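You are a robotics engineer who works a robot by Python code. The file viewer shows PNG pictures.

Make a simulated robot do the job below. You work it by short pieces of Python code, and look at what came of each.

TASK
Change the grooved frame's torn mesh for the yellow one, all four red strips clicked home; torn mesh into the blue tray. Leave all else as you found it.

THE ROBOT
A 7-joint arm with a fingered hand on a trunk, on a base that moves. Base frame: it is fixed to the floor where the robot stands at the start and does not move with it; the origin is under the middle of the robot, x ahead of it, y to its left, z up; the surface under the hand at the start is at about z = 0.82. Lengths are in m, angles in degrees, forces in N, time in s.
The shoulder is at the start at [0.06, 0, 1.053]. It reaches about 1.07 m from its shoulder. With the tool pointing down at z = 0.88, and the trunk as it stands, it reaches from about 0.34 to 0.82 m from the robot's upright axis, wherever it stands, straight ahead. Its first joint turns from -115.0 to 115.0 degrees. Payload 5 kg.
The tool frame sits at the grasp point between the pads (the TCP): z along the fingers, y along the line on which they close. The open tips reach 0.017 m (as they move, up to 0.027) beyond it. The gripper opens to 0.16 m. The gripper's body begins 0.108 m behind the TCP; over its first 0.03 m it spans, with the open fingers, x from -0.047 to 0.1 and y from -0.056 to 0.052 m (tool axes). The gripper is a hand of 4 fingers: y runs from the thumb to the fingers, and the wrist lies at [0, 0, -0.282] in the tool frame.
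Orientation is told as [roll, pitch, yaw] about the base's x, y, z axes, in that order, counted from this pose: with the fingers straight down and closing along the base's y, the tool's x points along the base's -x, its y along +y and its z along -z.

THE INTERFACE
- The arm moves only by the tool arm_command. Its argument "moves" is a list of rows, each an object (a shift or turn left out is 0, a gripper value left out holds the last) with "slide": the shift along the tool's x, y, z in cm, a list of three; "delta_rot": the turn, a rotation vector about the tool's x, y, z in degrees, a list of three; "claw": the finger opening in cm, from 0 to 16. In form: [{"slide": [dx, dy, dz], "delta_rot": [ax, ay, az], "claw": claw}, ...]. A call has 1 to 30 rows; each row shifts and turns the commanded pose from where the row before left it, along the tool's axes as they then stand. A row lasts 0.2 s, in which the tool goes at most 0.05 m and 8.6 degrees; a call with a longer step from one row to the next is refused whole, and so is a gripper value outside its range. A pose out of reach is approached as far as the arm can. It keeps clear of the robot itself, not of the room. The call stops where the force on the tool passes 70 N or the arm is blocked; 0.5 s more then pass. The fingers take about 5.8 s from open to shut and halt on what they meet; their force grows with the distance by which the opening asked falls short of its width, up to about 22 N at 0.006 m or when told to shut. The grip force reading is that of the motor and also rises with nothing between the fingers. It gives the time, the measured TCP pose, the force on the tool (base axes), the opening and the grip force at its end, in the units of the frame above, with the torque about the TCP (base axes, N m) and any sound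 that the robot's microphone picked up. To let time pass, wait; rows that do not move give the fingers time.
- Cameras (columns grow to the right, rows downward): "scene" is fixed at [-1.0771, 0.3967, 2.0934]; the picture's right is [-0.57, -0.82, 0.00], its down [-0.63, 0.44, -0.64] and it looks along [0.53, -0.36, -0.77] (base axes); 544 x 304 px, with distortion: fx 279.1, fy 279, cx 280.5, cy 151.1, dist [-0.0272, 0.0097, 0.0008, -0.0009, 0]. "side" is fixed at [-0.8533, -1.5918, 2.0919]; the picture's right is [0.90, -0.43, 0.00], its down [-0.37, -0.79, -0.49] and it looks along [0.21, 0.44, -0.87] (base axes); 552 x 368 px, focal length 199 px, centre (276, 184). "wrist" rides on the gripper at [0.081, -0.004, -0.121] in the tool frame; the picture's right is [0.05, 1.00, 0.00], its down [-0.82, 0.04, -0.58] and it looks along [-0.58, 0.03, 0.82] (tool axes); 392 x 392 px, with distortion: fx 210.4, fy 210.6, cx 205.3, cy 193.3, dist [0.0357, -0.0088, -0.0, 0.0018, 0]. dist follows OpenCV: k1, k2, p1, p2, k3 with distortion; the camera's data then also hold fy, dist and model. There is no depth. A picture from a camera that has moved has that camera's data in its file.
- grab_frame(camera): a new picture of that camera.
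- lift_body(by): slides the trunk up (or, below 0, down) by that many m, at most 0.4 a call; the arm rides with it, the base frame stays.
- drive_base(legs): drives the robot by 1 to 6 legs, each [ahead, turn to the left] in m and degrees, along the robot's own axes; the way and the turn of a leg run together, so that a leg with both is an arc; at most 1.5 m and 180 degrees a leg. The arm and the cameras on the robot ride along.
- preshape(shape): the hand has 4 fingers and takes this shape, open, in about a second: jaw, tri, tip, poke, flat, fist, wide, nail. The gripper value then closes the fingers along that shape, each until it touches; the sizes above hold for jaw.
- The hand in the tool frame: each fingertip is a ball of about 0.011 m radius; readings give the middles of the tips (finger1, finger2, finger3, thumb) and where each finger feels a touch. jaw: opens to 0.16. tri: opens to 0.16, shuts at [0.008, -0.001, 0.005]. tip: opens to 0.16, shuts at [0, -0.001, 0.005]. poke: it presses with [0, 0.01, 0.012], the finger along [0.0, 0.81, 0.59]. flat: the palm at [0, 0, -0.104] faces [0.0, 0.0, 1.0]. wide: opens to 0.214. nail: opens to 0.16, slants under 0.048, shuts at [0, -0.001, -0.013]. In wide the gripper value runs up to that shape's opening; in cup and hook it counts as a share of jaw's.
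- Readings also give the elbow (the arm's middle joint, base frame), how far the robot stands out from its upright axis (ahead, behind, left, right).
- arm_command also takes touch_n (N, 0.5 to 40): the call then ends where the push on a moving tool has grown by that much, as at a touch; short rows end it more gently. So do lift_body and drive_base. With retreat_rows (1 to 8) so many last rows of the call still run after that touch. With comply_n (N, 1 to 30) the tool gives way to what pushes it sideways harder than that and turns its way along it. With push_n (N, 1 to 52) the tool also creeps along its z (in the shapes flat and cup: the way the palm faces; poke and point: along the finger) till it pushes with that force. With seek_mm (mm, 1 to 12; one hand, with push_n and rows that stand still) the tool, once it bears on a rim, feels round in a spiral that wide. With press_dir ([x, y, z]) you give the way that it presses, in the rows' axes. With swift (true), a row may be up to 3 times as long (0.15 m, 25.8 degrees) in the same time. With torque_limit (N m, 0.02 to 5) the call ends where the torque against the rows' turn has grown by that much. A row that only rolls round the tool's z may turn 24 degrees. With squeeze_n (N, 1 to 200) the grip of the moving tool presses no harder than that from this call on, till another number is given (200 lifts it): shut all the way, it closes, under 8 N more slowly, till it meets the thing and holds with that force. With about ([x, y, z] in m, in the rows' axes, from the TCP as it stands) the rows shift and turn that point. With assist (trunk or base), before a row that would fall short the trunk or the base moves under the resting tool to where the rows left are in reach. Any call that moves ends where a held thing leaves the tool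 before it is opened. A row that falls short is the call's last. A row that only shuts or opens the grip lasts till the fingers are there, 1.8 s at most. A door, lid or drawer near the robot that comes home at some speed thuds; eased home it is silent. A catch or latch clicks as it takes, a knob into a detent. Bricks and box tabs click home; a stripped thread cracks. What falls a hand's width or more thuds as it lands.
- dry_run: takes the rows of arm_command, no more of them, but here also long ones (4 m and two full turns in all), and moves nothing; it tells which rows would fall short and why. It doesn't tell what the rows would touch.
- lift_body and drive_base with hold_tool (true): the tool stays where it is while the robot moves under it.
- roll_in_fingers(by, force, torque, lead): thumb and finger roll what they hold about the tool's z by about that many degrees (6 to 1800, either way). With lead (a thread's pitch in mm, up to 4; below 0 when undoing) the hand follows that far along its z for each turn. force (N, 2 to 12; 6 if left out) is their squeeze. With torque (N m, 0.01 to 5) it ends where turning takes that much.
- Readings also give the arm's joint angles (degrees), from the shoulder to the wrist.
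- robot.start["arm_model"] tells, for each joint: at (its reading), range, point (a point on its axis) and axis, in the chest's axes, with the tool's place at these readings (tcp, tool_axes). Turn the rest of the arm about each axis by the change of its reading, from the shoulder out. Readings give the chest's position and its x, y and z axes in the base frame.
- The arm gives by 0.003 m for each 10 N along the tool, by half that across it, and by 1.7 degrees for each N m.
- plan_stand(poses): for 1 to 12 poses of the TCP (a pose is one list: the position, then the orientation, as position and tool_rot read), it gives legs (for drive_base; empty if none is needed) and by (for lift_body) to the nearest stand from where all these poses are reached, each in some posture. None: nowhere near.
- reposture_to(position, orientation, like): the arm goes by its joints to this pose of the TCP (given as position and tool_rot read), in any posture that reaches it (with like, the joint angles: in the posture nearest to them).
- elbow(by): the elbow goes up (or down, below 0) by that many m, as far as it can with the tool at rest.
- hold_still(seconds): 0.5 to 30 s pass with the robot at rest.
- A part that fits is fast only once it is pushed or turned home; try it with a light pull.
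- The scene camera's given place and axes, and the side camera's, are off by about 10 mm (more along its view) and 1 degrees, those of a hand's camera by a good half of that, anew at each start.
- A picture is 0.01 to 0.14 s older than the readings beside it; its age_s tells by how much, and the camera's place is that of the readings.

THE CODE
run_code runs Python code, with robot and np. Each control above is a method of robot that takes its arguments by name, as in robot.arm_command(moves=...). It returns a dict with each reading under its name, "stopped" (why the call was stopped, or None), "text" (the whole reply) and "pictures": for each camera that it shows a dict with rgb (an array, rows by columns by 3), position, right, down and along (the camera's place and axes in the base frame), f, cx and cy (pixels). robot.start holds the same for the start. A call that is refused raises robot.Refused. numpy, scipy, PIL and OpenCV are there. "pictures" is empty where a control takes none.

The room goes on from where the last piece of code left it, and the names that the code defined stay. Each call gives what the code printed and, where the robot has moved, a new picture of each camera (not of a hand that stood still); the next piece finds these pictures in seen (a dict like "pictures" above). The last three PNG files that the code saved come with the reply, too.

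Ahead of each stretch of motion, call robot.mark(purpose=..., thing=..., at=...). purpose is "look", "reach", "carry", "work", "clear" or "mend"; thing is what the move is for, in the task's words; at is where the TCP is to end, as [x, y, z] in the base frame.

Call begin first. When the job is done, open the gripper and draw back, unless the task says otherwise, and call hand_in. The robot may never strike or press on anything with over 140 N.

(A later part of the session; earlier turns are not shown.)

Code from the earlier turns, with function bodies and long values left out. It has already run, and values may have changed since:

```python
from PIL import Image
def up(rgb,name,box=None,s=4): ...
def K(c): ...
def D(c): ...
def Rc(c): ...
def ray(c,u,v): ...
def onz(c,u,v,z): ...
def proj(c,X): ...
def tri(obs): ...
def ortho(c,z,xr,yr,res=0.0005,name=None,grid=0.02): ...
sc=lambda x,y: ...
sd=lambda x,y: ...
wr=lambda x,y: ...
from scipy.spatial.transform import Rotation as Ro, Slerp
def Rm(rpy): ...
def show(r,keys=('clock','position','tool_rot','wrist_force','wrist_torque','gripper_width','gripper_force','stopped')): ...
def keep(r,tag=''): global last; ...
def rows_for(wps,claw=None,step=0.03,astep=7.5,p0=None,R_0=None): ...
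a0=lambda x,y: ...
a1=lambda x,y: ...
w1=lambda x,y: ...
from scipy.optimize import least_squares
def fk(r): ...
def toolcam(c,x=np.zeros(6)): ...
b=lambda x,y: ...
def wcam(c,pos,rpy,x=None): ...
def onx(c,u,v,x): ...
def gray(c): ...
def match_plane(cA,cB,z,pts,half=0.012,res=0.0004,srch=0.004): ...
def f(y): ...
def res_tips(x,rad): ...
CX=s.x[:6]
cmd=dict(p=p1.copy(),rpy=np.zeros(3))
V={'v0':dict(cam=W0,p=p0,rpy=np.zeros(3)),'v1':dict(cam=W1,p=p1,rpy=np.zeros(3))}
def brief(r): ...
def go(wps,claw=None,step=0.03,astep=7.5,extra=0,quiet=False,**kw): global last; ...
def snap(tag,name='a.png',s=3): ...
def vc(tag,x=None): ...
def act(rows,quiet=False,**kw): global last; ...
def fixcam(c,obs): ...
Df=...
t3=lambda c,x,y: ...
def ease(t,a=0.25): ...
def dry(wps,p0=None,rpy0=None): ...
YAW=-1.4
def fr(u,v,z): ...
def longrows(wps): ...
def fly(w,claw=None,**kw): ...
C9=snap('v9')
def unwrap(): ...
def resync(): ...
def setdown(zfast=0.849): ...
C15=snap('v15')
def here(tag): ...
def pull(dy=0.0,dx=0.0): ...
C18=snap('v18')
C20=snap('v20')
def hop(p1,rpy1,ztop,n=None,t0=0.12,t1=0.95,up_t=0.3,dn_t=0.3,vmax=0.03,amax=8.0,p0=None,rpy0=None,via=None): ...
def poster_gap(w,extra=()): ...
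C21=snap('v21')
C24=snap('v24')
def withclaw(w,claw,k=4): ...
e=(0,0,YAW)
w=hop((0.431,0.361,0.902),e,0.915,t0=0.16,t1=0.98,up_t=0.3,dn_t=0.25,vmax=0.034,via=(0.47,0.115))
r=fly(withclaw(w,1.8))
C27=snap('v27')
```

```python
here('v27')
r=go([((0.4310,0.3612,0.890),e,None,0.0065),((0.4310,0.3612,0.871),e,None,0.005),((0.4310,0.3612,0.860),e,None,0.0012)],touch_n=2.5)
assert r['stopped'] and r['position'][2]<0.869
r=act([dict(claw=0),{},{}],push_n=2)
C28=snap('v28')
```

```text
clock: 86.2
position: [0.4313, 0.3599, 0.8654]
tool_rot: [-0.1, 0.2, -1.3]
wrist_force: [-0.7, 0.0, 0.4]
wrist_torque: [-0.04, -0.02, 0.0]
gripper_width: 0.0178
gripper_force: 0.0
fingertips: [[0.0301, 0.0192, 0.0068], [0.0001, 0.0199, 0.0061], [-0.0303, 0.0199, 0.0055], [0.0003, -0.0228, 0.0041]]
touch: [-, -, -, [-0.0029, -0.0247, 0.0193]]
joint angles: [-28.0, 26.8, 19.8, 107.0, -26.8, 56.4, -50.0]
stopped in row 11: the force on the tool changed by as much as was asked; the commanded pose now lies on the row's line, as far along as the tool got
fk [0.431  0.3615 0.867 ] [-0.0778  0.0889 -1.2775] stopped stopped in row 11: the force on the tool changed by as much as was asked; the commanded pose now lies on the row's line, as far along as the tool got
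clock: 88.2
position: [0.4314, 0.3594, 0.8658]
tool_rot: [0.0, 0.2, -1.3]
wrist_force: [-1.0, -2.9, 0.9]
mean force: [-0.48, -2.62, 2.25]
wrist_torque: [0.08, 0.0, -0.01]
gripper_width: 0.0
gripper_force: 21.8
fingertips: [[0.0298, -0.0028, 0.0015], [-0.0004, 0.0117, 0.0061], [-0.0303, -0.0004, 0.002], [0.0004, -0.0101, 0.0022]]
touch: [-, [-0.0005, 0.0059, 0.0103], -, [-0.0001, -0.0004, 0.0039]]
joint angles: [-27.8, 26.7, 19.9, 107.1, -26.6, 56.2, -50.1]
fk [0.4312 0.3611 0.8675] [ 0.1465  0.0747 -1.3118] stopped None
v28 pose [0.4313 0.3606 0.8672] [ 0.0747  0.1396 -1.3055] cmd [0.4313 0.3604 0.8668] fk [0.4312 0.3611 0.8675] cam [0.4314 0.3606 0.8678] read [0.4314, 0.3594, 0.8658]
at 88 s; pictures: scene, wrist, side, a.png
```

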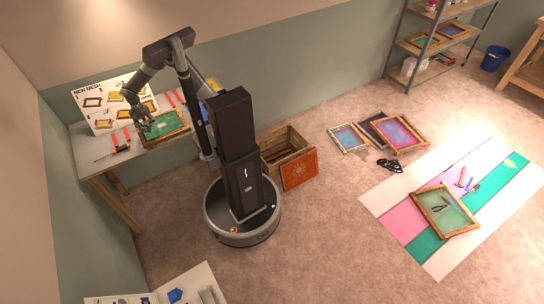

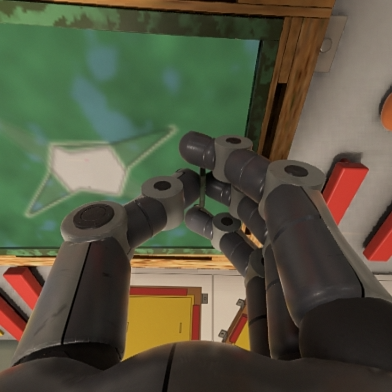

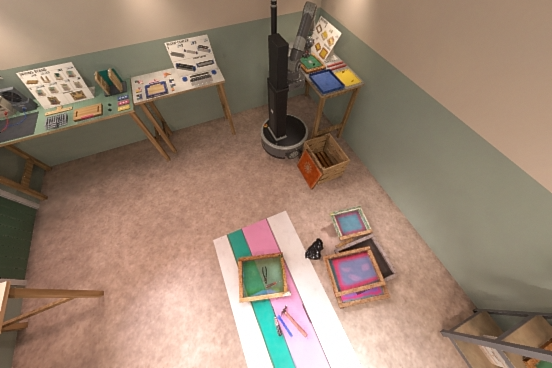

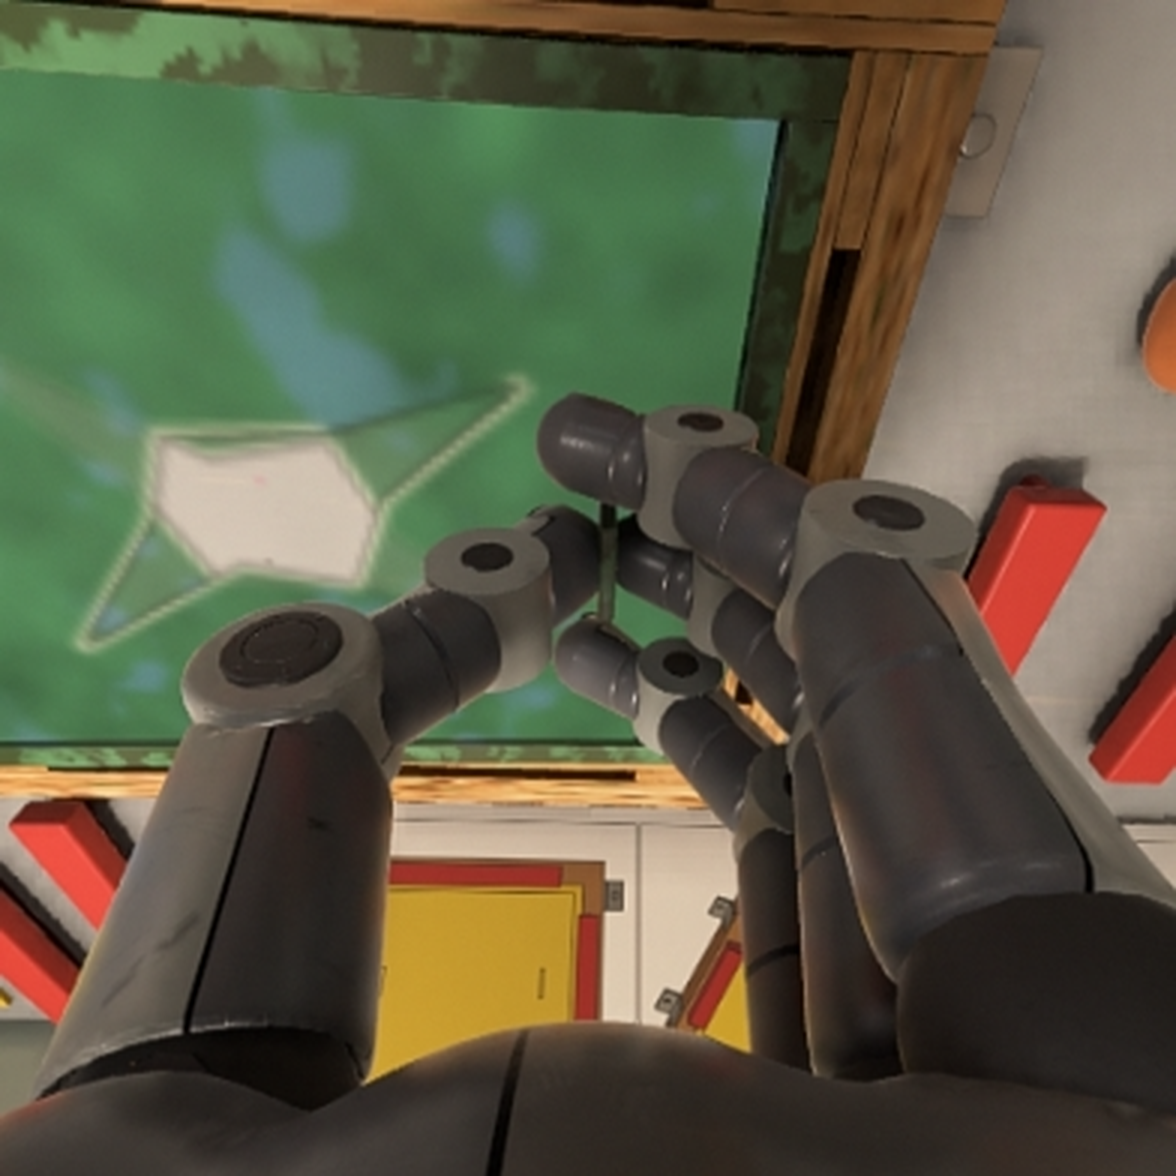

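```python
robot.mark(purpose='carry',thing='torn mesh',at=[0.42,0.0,0.845])
cmd['rpy']=np.array(e,float)
r=act([dict(slide=[0,-0.03,-0.15]) for _ in range(4)]+[dict(slide=[0,0,-d]) for d in (0.3,0.4,0.5,0.5)]);resync()
C29=snap('v29')
up(robot.grab_frame(camera='scene')['pictures']['scene']['rgb'],'c.png',(100,90,200,160),10)
```

```text
clock: 90.3
position: [0.4322, 0.3604, 0.8902]
tool_rot: [-0.1, 0.2, -1.3]
wrist_force: [0.9, 0.3, -0.3]
wrist_torque: [0.02, -0.04, -0.02]
gripper_width: 0.0
gripper_force: 22.5
fingertips: [[0.0298, -0.0028, 0.0015], [-0.0003, 0.012, 0.0068], [-0.0303, -0.0004, 0.002], [-0.0002, -0.0084, 0.0024]]
touch: [-, [0.0004, 0.0046, 0.0076], -, [0.0006, -0.0021, 0.0052]]
joint angles: [-27.3, 24.8, 20.3, 106.2, -26.6, 59.6, -51.9]
fk [0.4318 0.36   0.8894] [ 0.0006  0.1903 -1.4741] stopped None
v29 pose [0.432  0.3602 0.8898] [-0.0471  0.1546 -1.3343] cmd [0.4319 0.3602 0.8897] fk [0.4318 0.36   0.8894] cam [0.4323 0.3606 0.8903] read [0.4322, 0.3604, 0.8902]
at 90 s; pictures: scene, wrist, side, a.png, c.png
```

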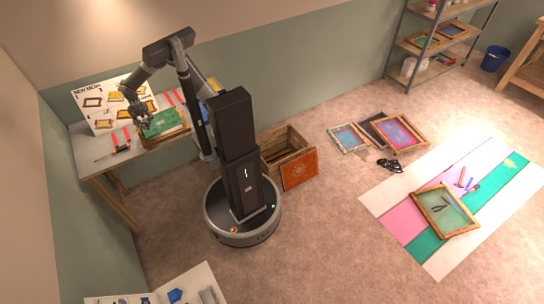

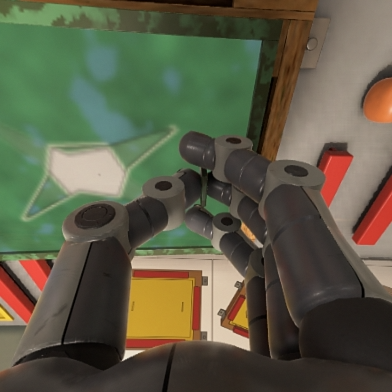

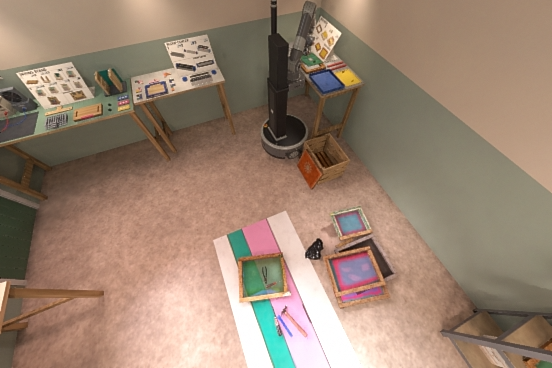

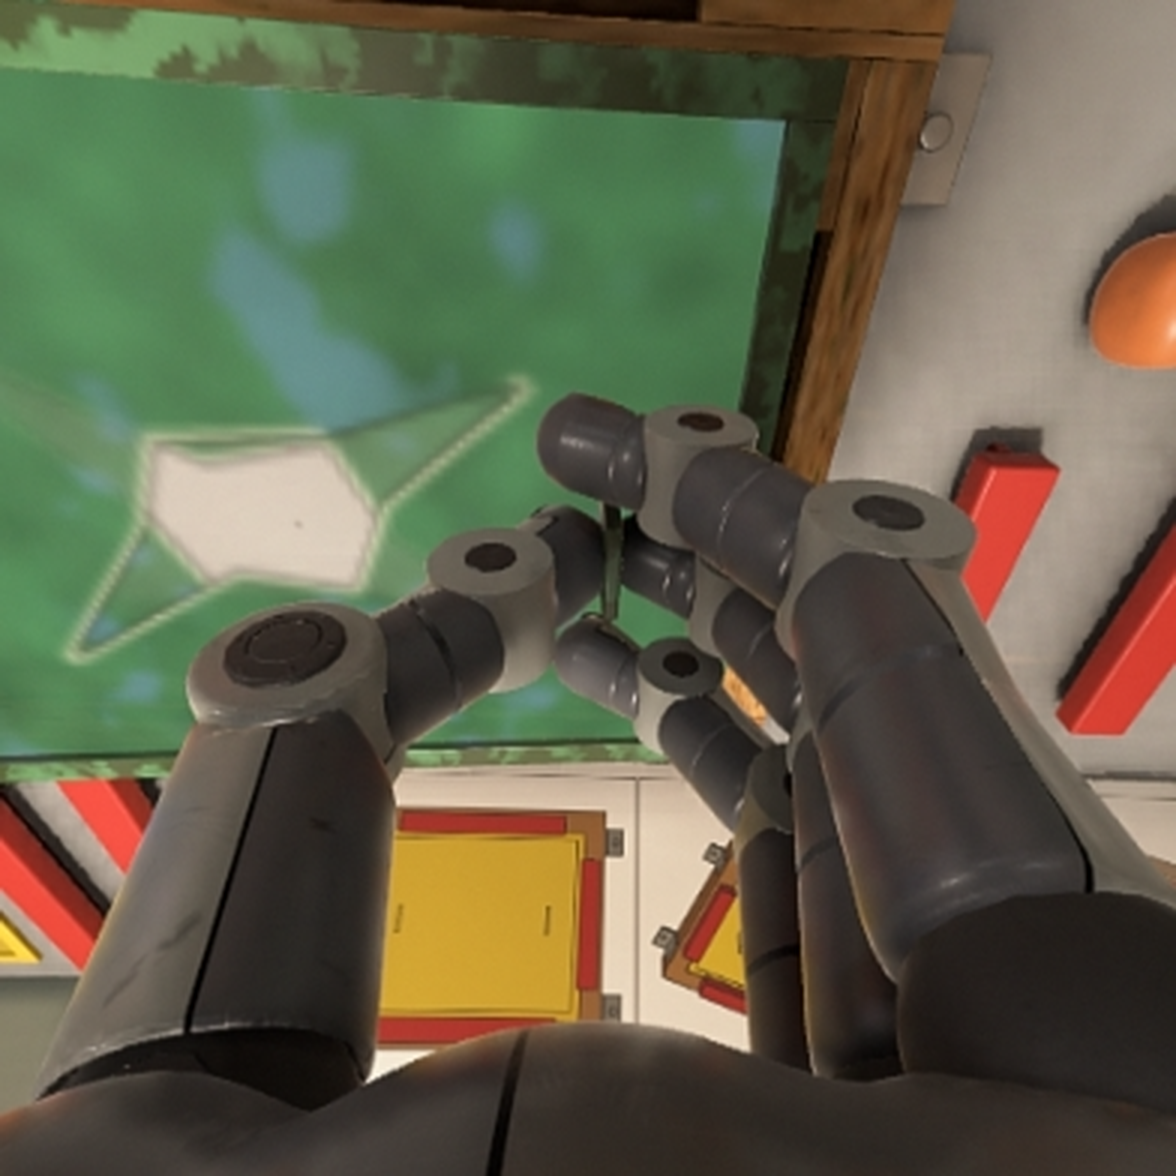

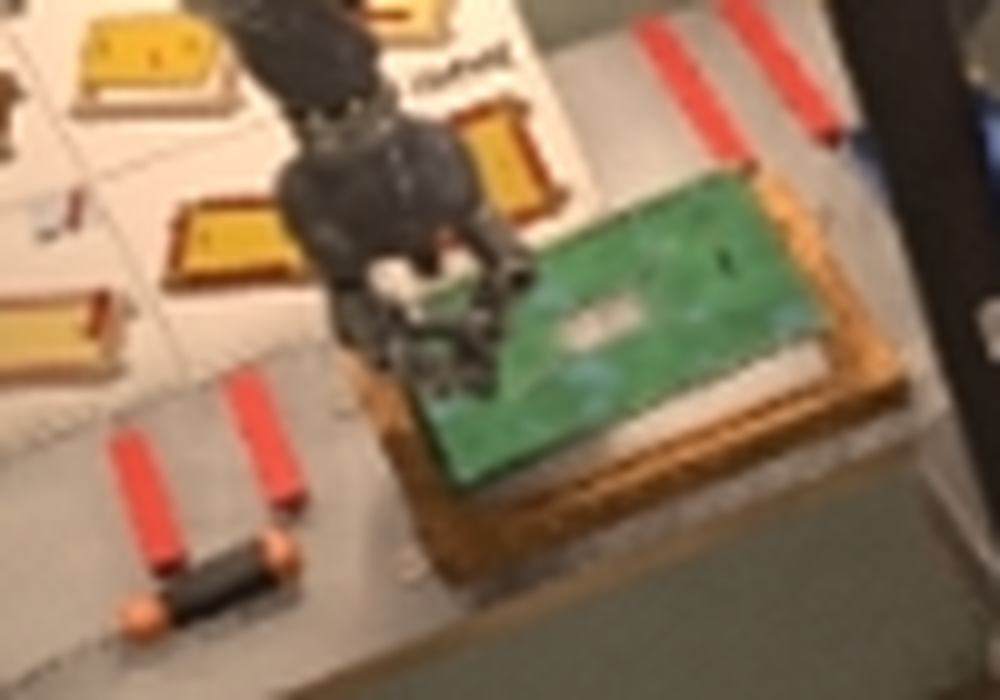

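```python
tA=toolcam(C28,CX);tB=toolcam(C29,CX)
prs=[((520,386),(522,388)),((86,644),(78,655)),((155,434),(148,437)),((363,582),(362,585)),((780,120),(785,122)),((852,52),(852,60)),((515,240),(517,242)),((146,677),(141,686)),((160,78),(156,78))]
XA=[onz(*t3(tA,*a),0.019) for a,b_ in prs]
s=least_squares(lambda x:np.concatenate([proj(tB,Ro.from_rotvec(x[3:]).apply(X-[0,0,0.019])+[0,0,0.019]+x[:3])[0]-(np.array(b_)/3-.5) for X,(a,b_) in zip(XA,prs)]),np.zeros(6),x_scale=0.01)
print(s.x[:3],np.degrees(s.x[3:]),s.fun.std())
A=ortho(C21,0.852,(0.26,0.60),(-0.28,0.14),res=0.0006);B=ortho(C15,0.852,(0.26,0.60),(-0.28,0.14),res=0.0006)
Df['rgb']=seen['side']['rgb']
Cc=ortho(C9,0.852,(0.26,0.60),(-0.28,0.14),res=0.0006);Dd=ortho(Df,0.852,(0.26,0.60),(-0.28,0.14),res=0.0006)
Image.fromarray(np.vstack([np.hstack([A,B]),np.hstack([Cc,Dd])])).save('a.png')
```

```text
[-0.0004  0.0004  0.0007] [2.0077 0.4321 0.2244] 0.4886292179795055
at 90 s; pictures: a.png
```

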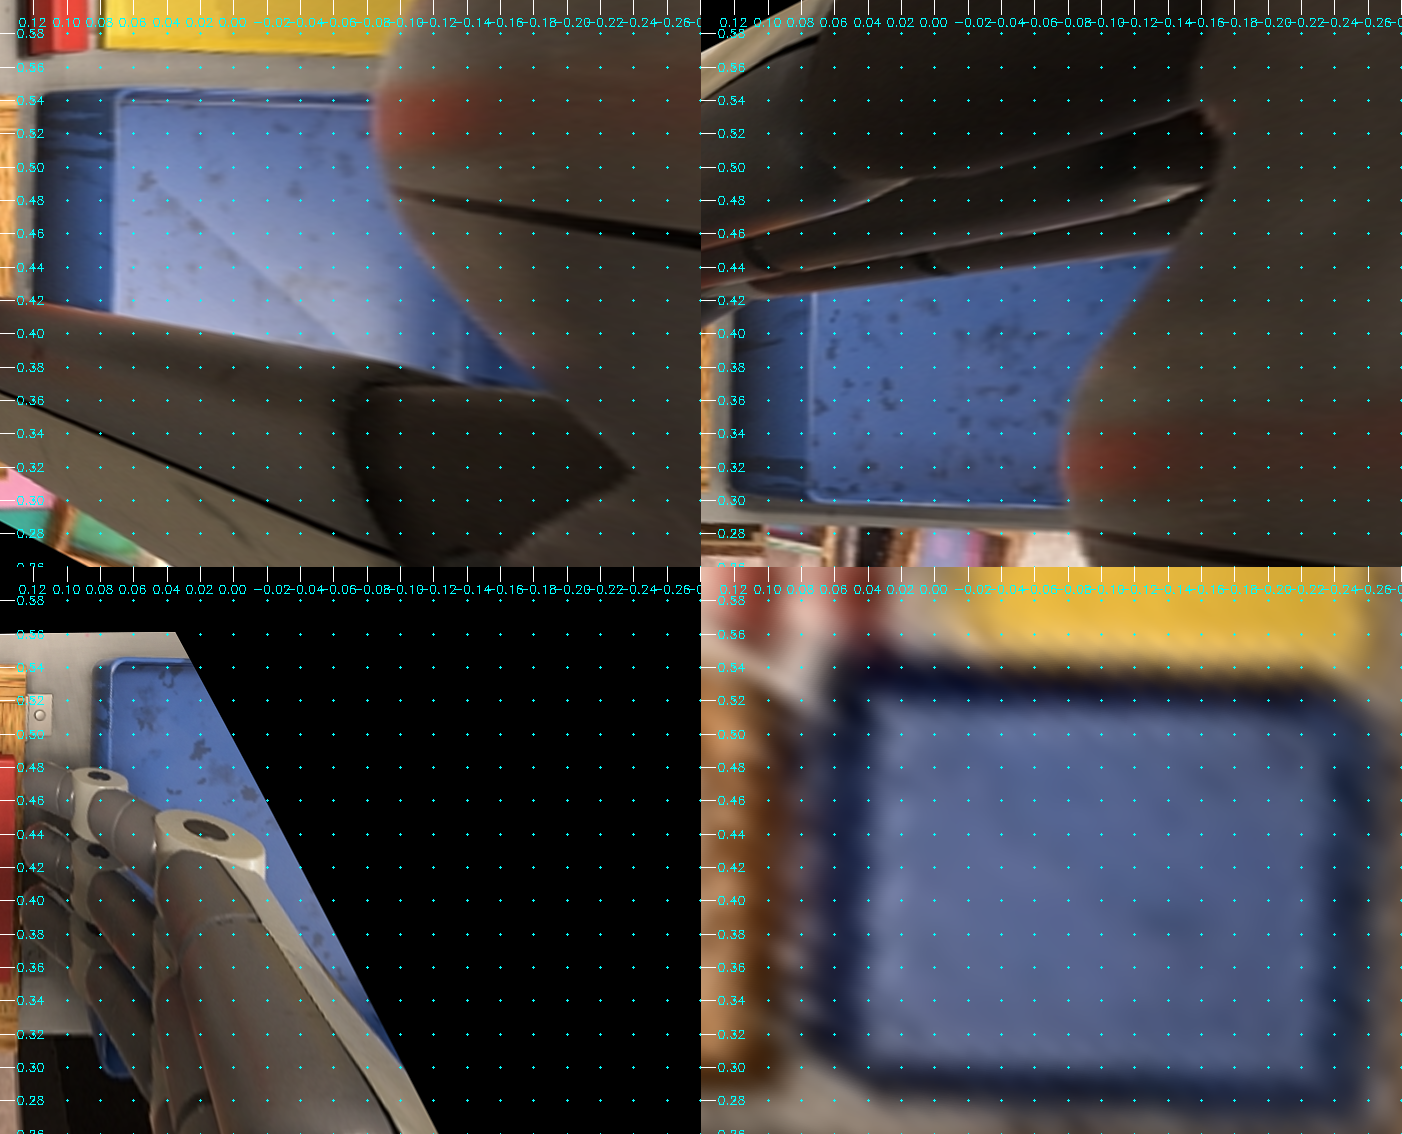

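```python
robot.mark(purpose='carry',thing='torn mesh',at=[0.421,0.003,0.847])
e2=(2.0,0,YAW)
w=hop((0.421,0.003,0.884),e2,0.903,t0=0.03,t1=0.97,up_t=0.2,dn_t=0.22,vmax=0.028)
dry(w)
r=fly(w)
C30=snap('v30')
up(robot.grab_frame(camera='side')['pictures']['side']['rgb'],'c.png',(285,30,375,110),10)
```

```text
19 every row is in reach
fingertips at the last pose, as now bent (base frame): [[0.39, 0.001, 0.883], [0.421, 0.015, 0.877], [0.45, 0.001, 0.882], [0.42, -0.006, 0.88]]
clock: 94.5
position: [0.4203, 0.0014, 0.8846]
tool_rot: [1.9, 0.2, -1.5]
wrist_force: [-0.2, -0.6, -0.8]
wrist_torque: [0.06, 0.02, 0.01]
gripper_width: 0.0
gripper_force: 21.7
fingertips: [[0.0294, -0.0036, 0.0017], [-0.0003, 0.012, 0.0068], [-0.0299, -0.0024, 0.0021], [-0.0002, -0.0084, 0.0024]]
touch: [-, [0.0, 0.0055, 0.0065], -, [0.0004, -0.0008, 0.0061]]
joint angles: [7.1, 5.0, 6.2, 133.9, -10.5, 48.1, -103.6]
fk [0.42   0.0026 0.8837] [ 1.9197  0.2    -1.4685] stopped None
v30 pose [0.4202 0.0023 0.8843] [ 1.9213  0.1722 -1.4742] cmd [0.421 0.003 0.884] fk [0.42   0.0026 0.8837] cam [0.4208 0.0027 0.885 ] read [0.4203, 0.0014, 0.8846]
at 94 s; pictures: scene, wrist, side, a.png, c.png
```

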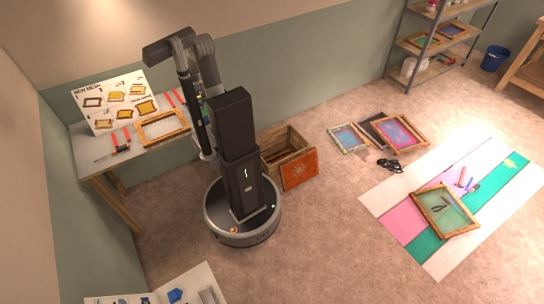

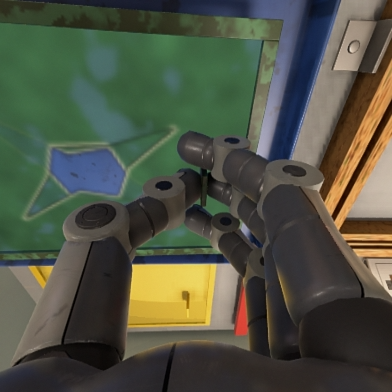

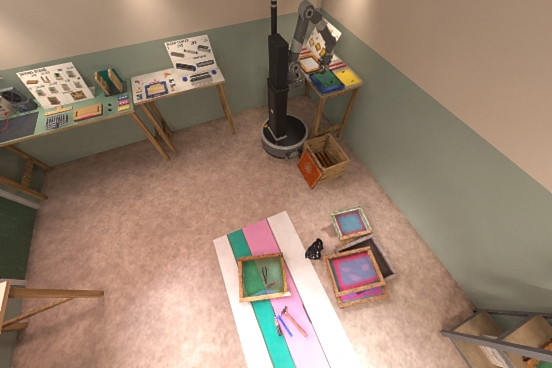

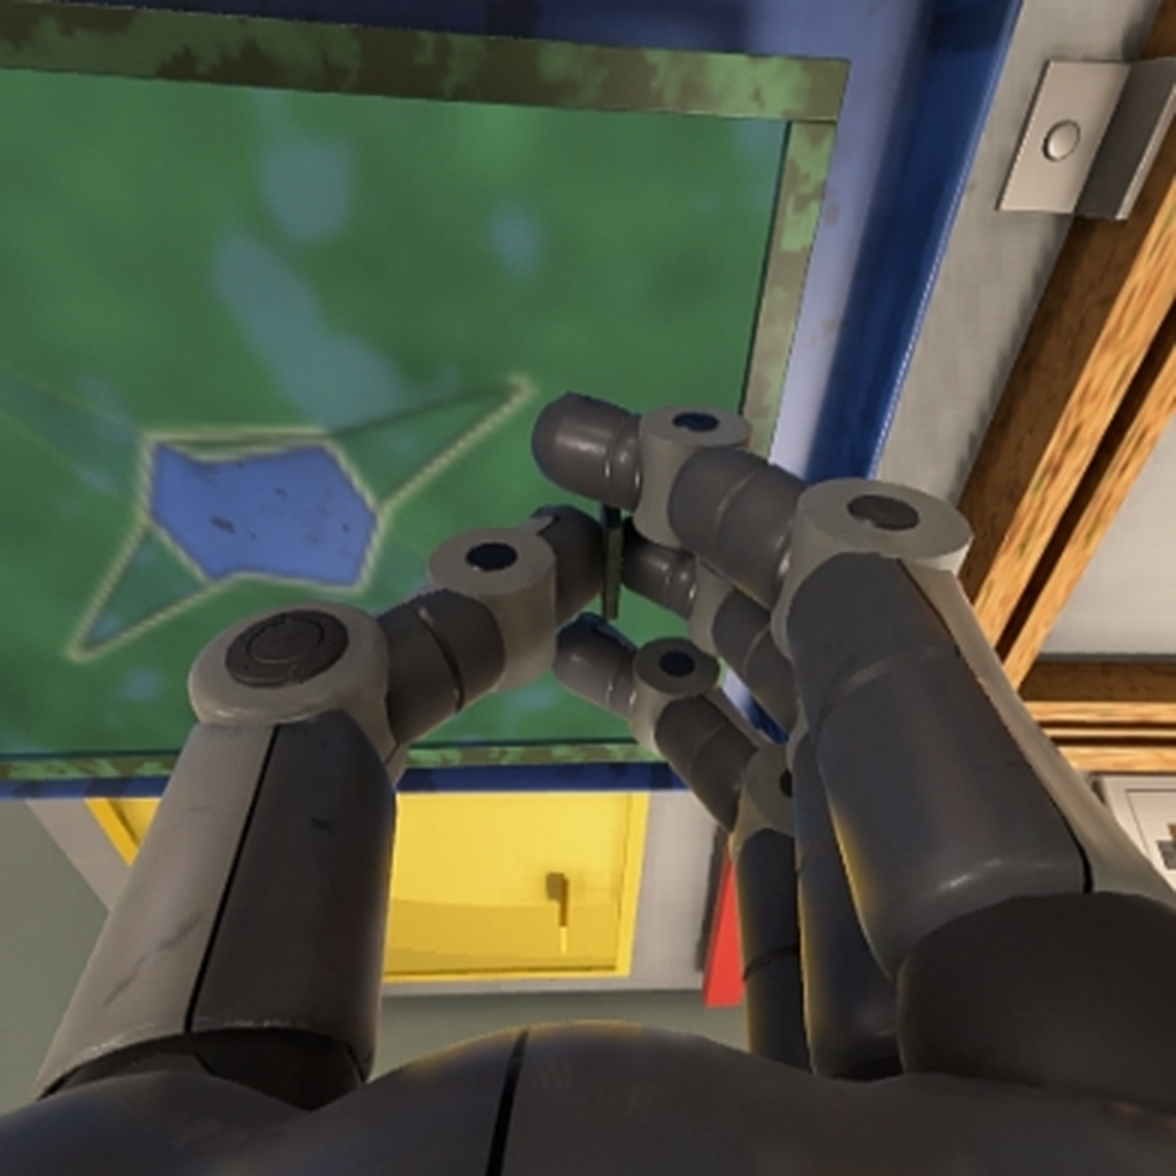

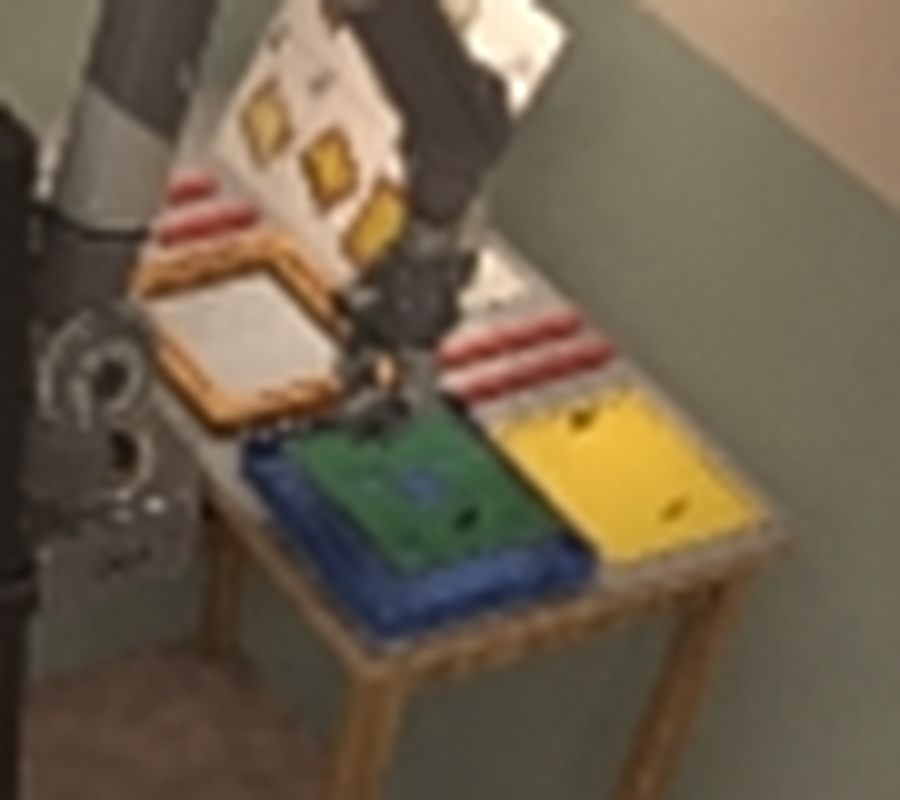

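```python
r=go([((0.421,0.003,0.852),e2,None,0.005),((0.421,0.003,0.838),e2,None,0.0013)],touch_n=2)
C31=snap('v31',None)
if r['stopped'] and r['position'][2]<0.852:
    robot.mark(purpose='clear',thing='torn mesh',at=[0.421,0.003,0.89])
    r=act([dict(claw=1.8),{}])
C32=snap('v32')
A=ortho(C18,0.826,(0.55,0.8),(-0.15,0.06),res=0.0004);B=ortho(C20,0.826,(0.55,0.8),(-0.15,0.06),res=0.0004)
Image.fromarray(np.hstack([A,B])).save('b.png')
print('tab near top',tri([t3(C18,261,471),t3(C20,190,545),t3(C30,563,925)]),'near bottom',tri([t3(C18,297,440),t3(C20,241,496),t3(C24,42,457)]),'far top',tri([t3(C18,283,547),t3(C30,563,953)]))
```

```text
clock: 97.6
position: [0.4211, 0.0027, 0.8461]
tool_rot: [1.9, 0.2, -1.5]
wrist_force: [-0.2, 0.2, -0.2]
wrist_torque: [0.07, -0.02, 0.0]
gripper_width: 0.0
gripper_force: 21.8
fingertips: [[0.0294, -0.0036, 0.0017], [-0.0003, 0.012, 0.0068], [-0.0299, -0.0024, 0.0021], [-0.0002, -0.0084, 0.0024]]
touch: [-, [-0.0007, 0.005, 0.0077], -, [0.0001, -0.0005, 0.0038]]
joint angles: [7.0, 9.7, 6.2, 135.5, -9.0, 40.6, -101.1]
stopped in row 13: the force on the tool changed by as much as was asked; the commanded pose now lies on the row's line, as far along as the tool got
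fk [0.42   0.0024 0.8465] [ 1.8979  0.1212 -1.4831] stopped stopped in row 13: the force on the tool changed by as much as was asked; the commanded pose now lies on the row's line, as far along as the tool got
v31 pose [0.4203 0.0024 0.8463] [ 1.9055  0.1614 -1.4709] cmd [0.4204 0.0025 0.8464] fk [0.42   0.0024 0.8465] cam [0.4203 0.0022 0.8461] read [0.4211, 0.0027, 0.8461]
clock: 99.3
position: [0.4202, 0.003, 0.8474]
tool_rot: [1.8, 0.2, -1.5]
wrist_force: [0.2, 0.4, 3.4]
mean force: [0.05, 0.38, 1.6]
wrist_torque: [-0.12, -0.01, -0.02]
gripper_width: 0.022
gripper_force: 0.0
fingertips: [[0.0304, 0.0185, 0.0062], [-0.0002, 0.0199, 0.0076], [-0.0303, 0.0194, 0.0058], [0.0001, -0.0262, 0.004]]
touch: [-, -, -, [-0.0006, -0.0301, 0.0195]]
joint angles: [6.8, 9.6, 6.2, 135.4, -9.4, 40.8, -100.6]
fk [0.4204 0.0027 0.8477] [ 1.6866  0.0956 -1.552 ] stopped None
v32 pose [0.4201 0.0032 0.8478] [ 1.7407  0.1286 -1.4633] cmd [0.4204 0.0025 0.8464] fk [0.4204 0.0027 0.8477] cam [0.4193 0.0042 0.8485] read [0.4202, 0.003, 0.8474]
tab near top (array([ 0.6586, -0.0144,  0.8471]), [0.0003, 0.0006, 0.0009]) near bottom (array([ 0.663 , -0.0196,  0.8146]), [0.0006, 0.001, 0.0011]) far top (array([ 0.6827, -0.0146,  0.8482]), [0.0002, 0.0002])
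at 99 s; pictures: scene, wrist, side, a.png, b.png
```

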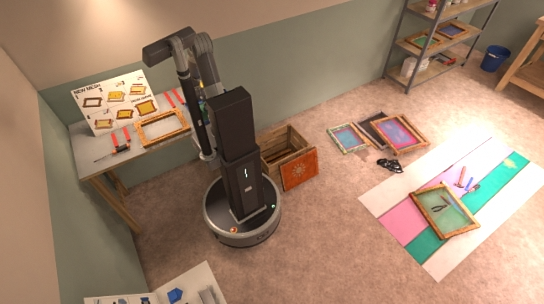

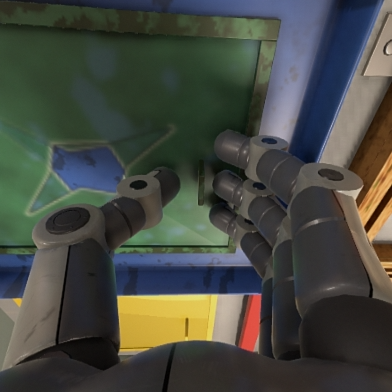

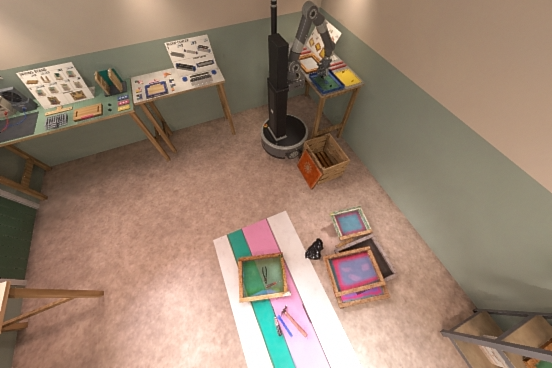

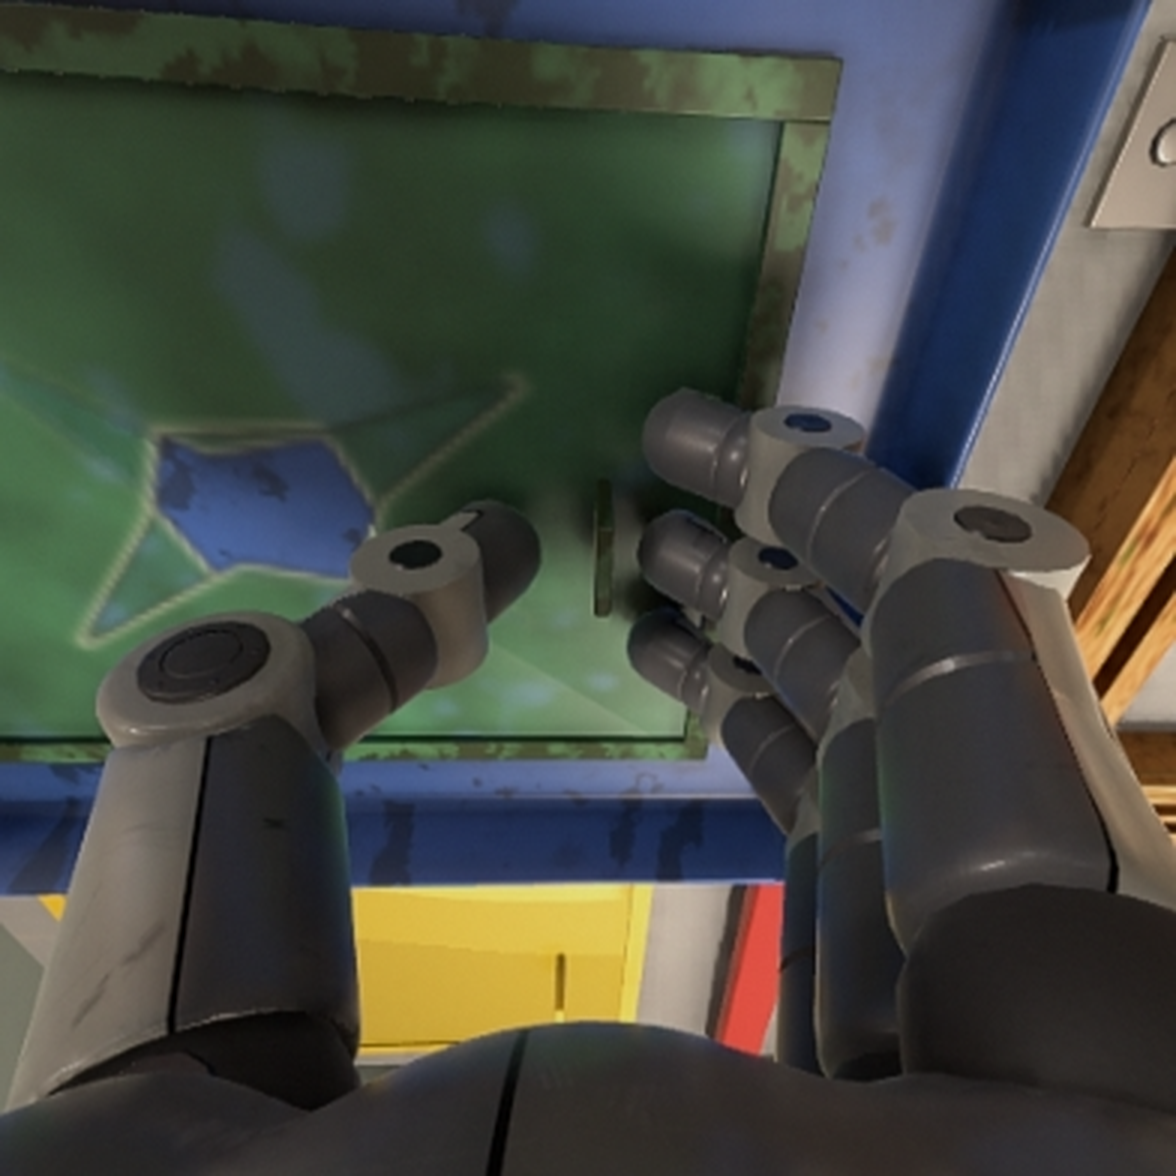

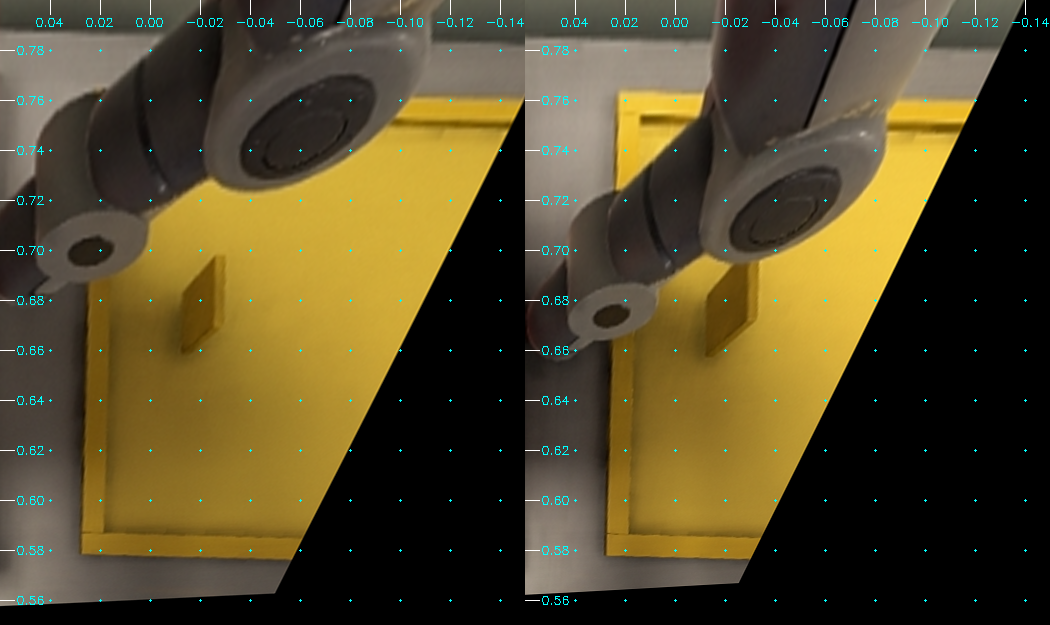

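```python
cmd['rpy']=np.array([1.95,0.1,YAW]);cmd['p']=np.array([0.4204,0.0027,0.8464])
e=(0,0,YAW)
robot.mark(purpose='reach',thing='yellow mesh',at=[0.671,-0.015,0.843])
w=hop((0.6708,-0.0152,0.878),e,0.90,t0=0.17,t1=0.95,up_t=0.3,dn_t=0.28,vmax=0.032)
print([a[0].round(3).tolist() for a in w]);dry(w)
r=fly(w)
C33=snap('v33')
A=ortho(C33,0.826,(0.55,0.8),(-0.15,0.06),res=0.0003);B=ortho(C33,0.848,(0.55,0.8),(-0.15,0.06),res=0.0003)
Image.fromarray(np.hstack([A,B])).save('b.png')
```

```text
[[0.42, 0.003, 0.866], [0.42, 0.003, 0.883], [0.423, 0.003, 0.895], [0.435, 0.002, 0.9], [0.459, -0.0, 0.9], [0.489, -0.002, 0.9], [0.52, -0.004, 0.9], [0.55, -0.007, 0.9], [0.581, -0.009, 0.9], [0.612, -0.011, 0.9], [0.641, -0.013, 0.897], [0.661, -0.015, 0.889], [0.67, -0.015, 0.881], [0.671, -0.015, 0.878]]
14 every row is in reach
fingertips at the last pose, as now bent (base frame): [[0.641, 0.006, 0.872], [0.671, 0.005, 0.871], [0.701, 0.003, 0.872], [0.67, -0.041, 0.874]]
clock: 102.4
position: [0.6699, -0.0154, 0.8775]
tool_rot: [0.1, -0.1, -1.5]
wrist_force: [-0.2, 0.6, -0.3]
wrist_torque: [0.03, 0.01, -0.01]
gripper_width: 0.0175
gripper_force: 0.0
fingertips: [[0.0304, 0.0185, 0.0062], [-0.0002, 0.0199, 0.0076], [-0.0303, 0.0194, 0.0058], [0.0, -0.0222, 0.0036]]
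joint angles: [5.0, 36.3, 5.0, 87.0, -21.5, 66.5, -105.8]
fk [ 0.6711 -0.0149  0.8783] [ 0.1756 -0.1561 -1.4927] stopped None
v33 pose [ 0.6709 -0.0152  0.878 ] [ 0.202  -0.144  -1.5118] cmd [ 0.6708 -0.0152  0.878 ] fk [ 0.6711 -0.0149  0.8783] cam [ 0.6716 -0.0154  0.8777] read [0.6699, -0.0154, 0.8775]
at 102 s; pictures: scene, wrist, side, a.png, b.png
```

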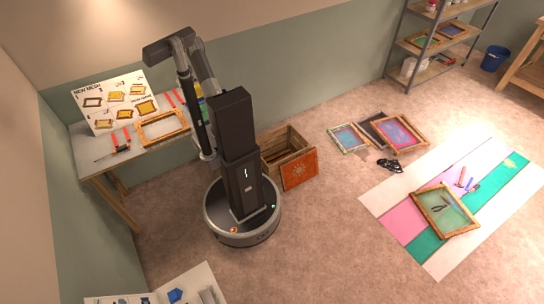

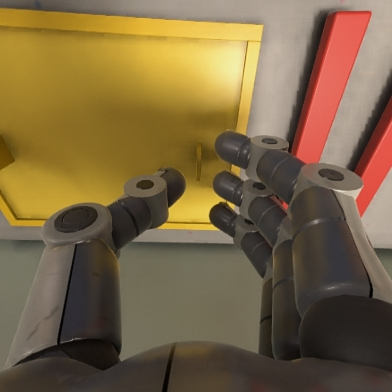

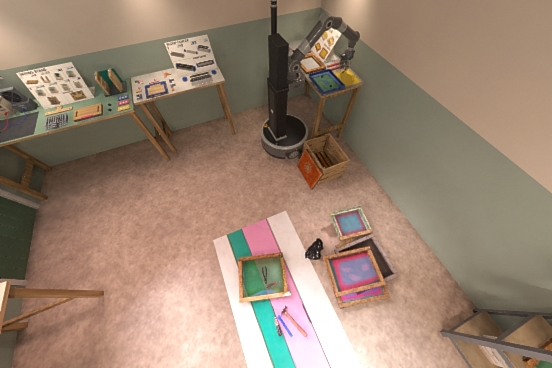

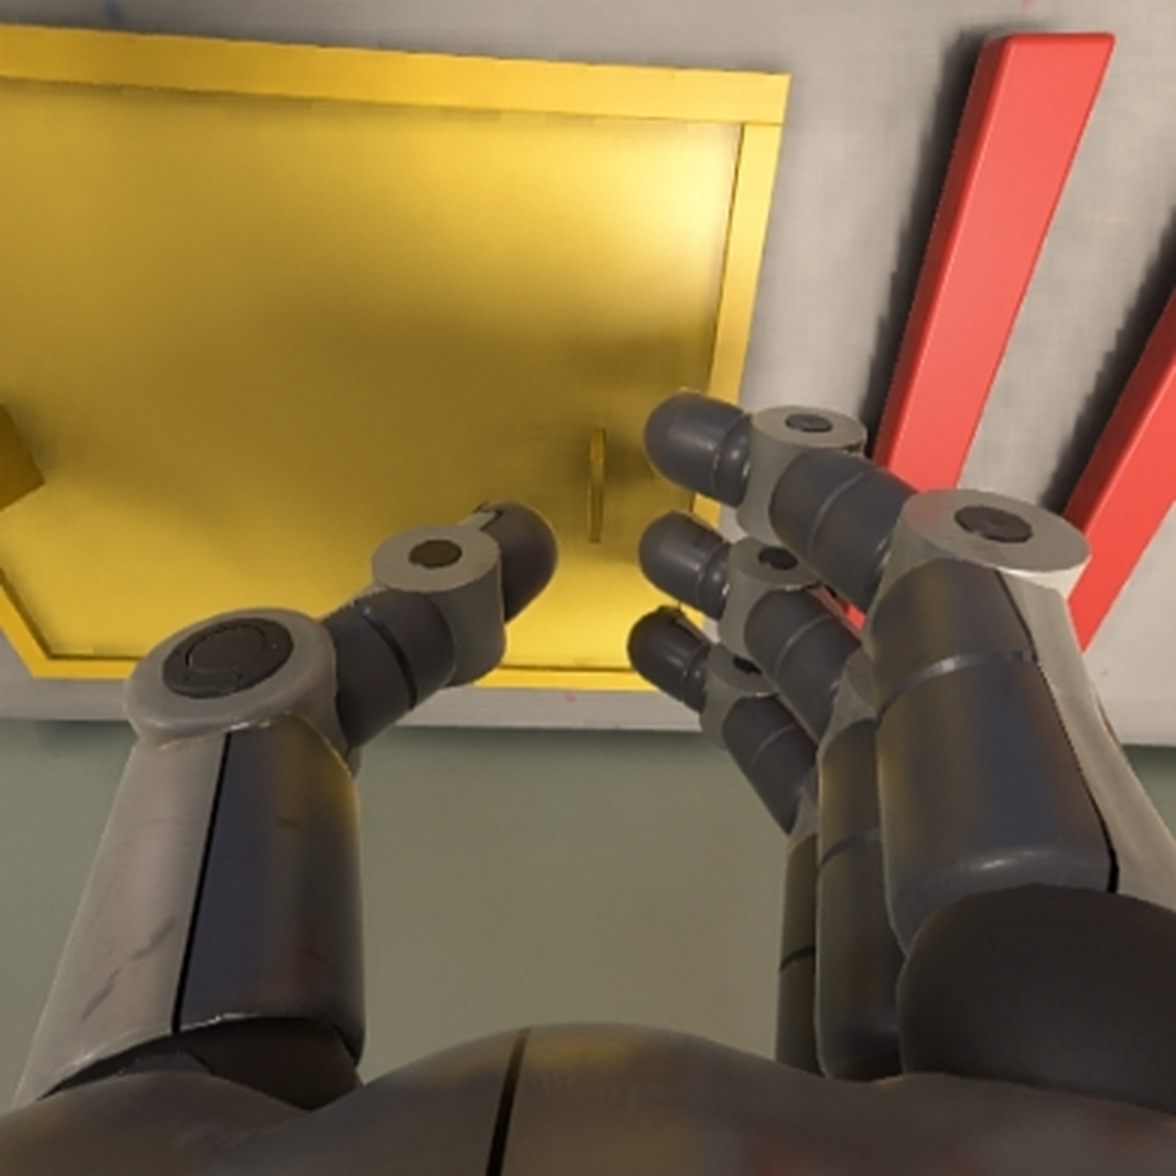

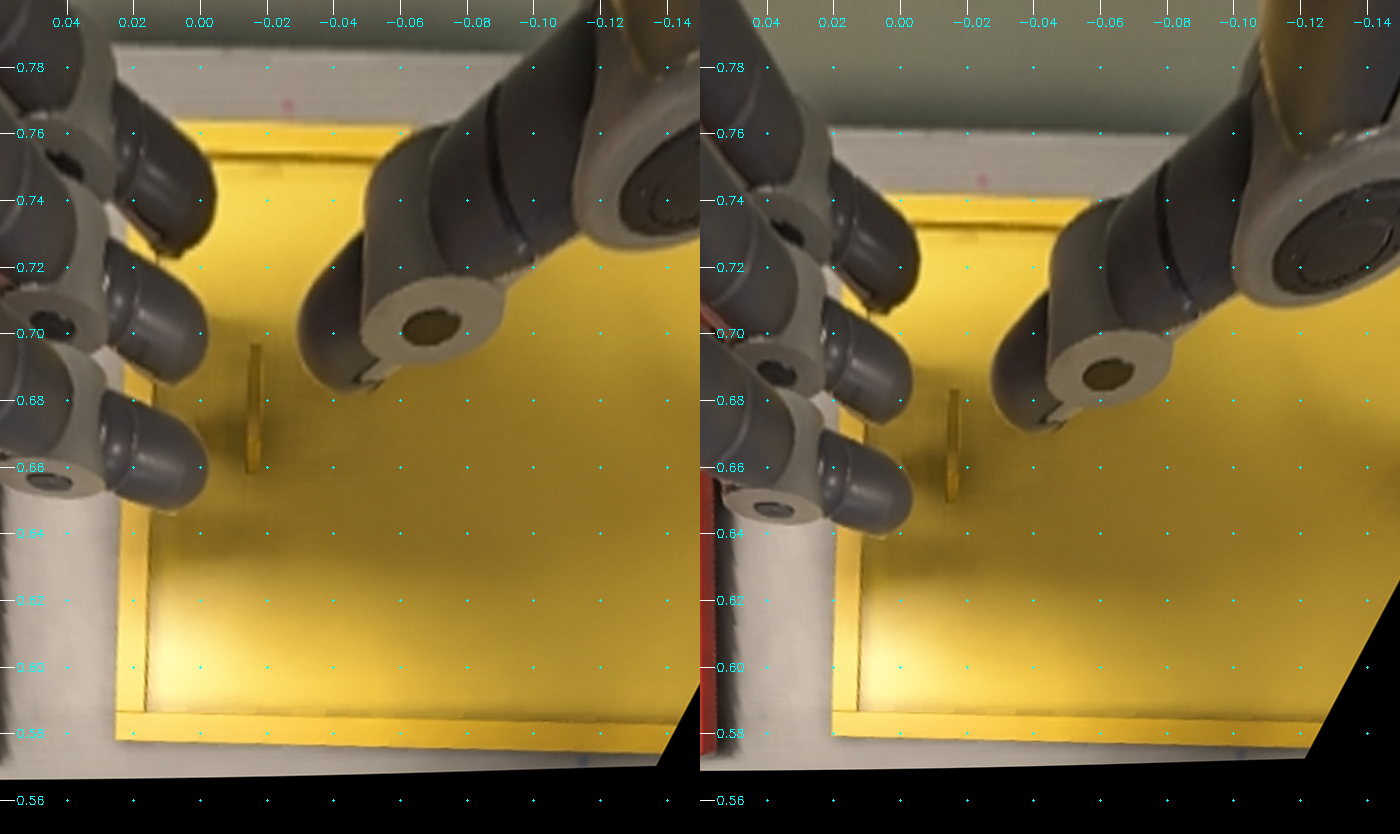

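```python
here('v33')
r=go([((0.6709,-0.017,0.866),e,None,0.0065),((0.6709,-0.017,0.847),e,None,0.005),((0.6709,-0.017,0.836),e,None,0.0012)],touch_n=2.5)
assert r['stopped'] and r['position'][2]<0.846
r=act([dict(claw=0),{},{}],push_n=2)
C34=snap('v34','b.png')
assert r['gripper_force']>15 and 'touch' in r['text']
robot.mark(purpose='carry',thing='yellow mesh',at=[0.431,0.36,0.867])
cmd['rpy']=np.array(e,float)
r=act([dict(slide=[0,0,-d]) for d in (0.15,0.2,0.3,0.5,0.7,0.8,0.8,0.7,0.5)]);resync()
C35=snap('v35')
```

```text
clock: 105.4
position: [0.6712, -0.017, 0.8427]
tool_rot: [0.3, -0.2, -1.6]
wrist_force: [-0.2, 0.6, 0.4]
wrist_torque: [0.0, 0.02, 0.01]
gripper_width: 0.0175
gripper_force: 0.1
fingertips: [[0.0304, 0.0185, 0.0062], [-0.0002, 0.0199, 0.0076], [-0.0303, 0.0194, 0.0058], [0.0, -0.0222, 0.0036]]
touch: [-, -, -, [0.0052, -0.0247, 0.0193]]
joint angles: [5.3, 38.8, 5.1, 88.4, -20.5, 61.8, -104.1]
stopped in row 12: the force on the tool changed by as much as was asked; the commanded pose now lies on the row's line, as far along as the tool got
fk [ 0.6702 -0.0172  0.8432] [ 0.1448 -0.1645 -1.5754] stopped stopped in row 12: the force on the tool changed by as much as was asked; the commanded pose now lies on the row's line, as far along as the tool got
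clock: 107.3
position: [0.6701, -0.0171, 0.8424]
tool_rot: [0.4, -0.1, -1.7]
wrist_force: [0.4, -1.2, 2.9]
mean force: [0.22, -0.76, 2.04]
wrist_torque: [0.15, 0.01, 0.0]
gripper_width: 0.0
gripper_force: 21.9
fingertips: [[0.0295, 0.0007, 0.0024], [0.0004, 0.0128, 0.007], [-0.0303, -0.0024, 0.0009], [0.0005, -0.0091, 0.0025]]
touch: [-, [0.0005, 0.0065, 0.0103], -, [-0.0005, 0.0015, 0.0026]]
joint angles: [5.5, 38.9, 5.3, 88.5, -20.2, 61.6, -104.2]
fk [ 0.6698 -0.0163  0.8419] [ 0.4782 -0.1364 -1.5968] stopped None
v34 pose [ 0.6697 -0.0165  0.8421] [ 0.4562 -0.1387 -1.6259] cmd [ 0.6699 -0.0166  0.8421] fk [ 0.6698 -0.0163  0.8419] cam [ 0.6691 -0.0165  0.8425] read [0.6701, -0.0171, 0.8424]
clock: 109.6
position: [0.6702, -0.0164, 0.8887]
tool_rot: [0.4, -0.3, -1.6]
wrist_force: [-0.4, 0.0, 0.3]
wrist_torque: [0.04, 0.02, -0.03]
gripper_width: 0.0
gripper_force: 21.4
fingertips: [[0.0299, -0.0012, 0.0017], [0.0004, 0.0128, 0.007], [-0.0298, -0.0049, 0.0016], [-0.0006, -0.0082, 0.0035]]
touch: [-, [0.0002, 0.0054, 0.0085], -, [0.0003, 0.0004, 0.0036]]
joint angles: [5.5, 35.5, 5.4, 86.8, -21.9, 67.6, -106.3]
fk [ 0.6708 -0.0166  0.888 ] [ 0.2856 -0.2565 -1.5096] stopped None
v35 pose [ 0.6707 -0.0165  0.8883] [ 0.3146 -0.2979 -1.5421] cmd [ 0.6706 -0.0165  0.8883] fk [ 0.6708 -0.0166  0.888 ] cam [ 0.6709 -0.0165  0.8885] read [0.6702, -0.0164, 0.8887]
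at 110 s; pictures: scene, wrist, side, b.png, a.png
```

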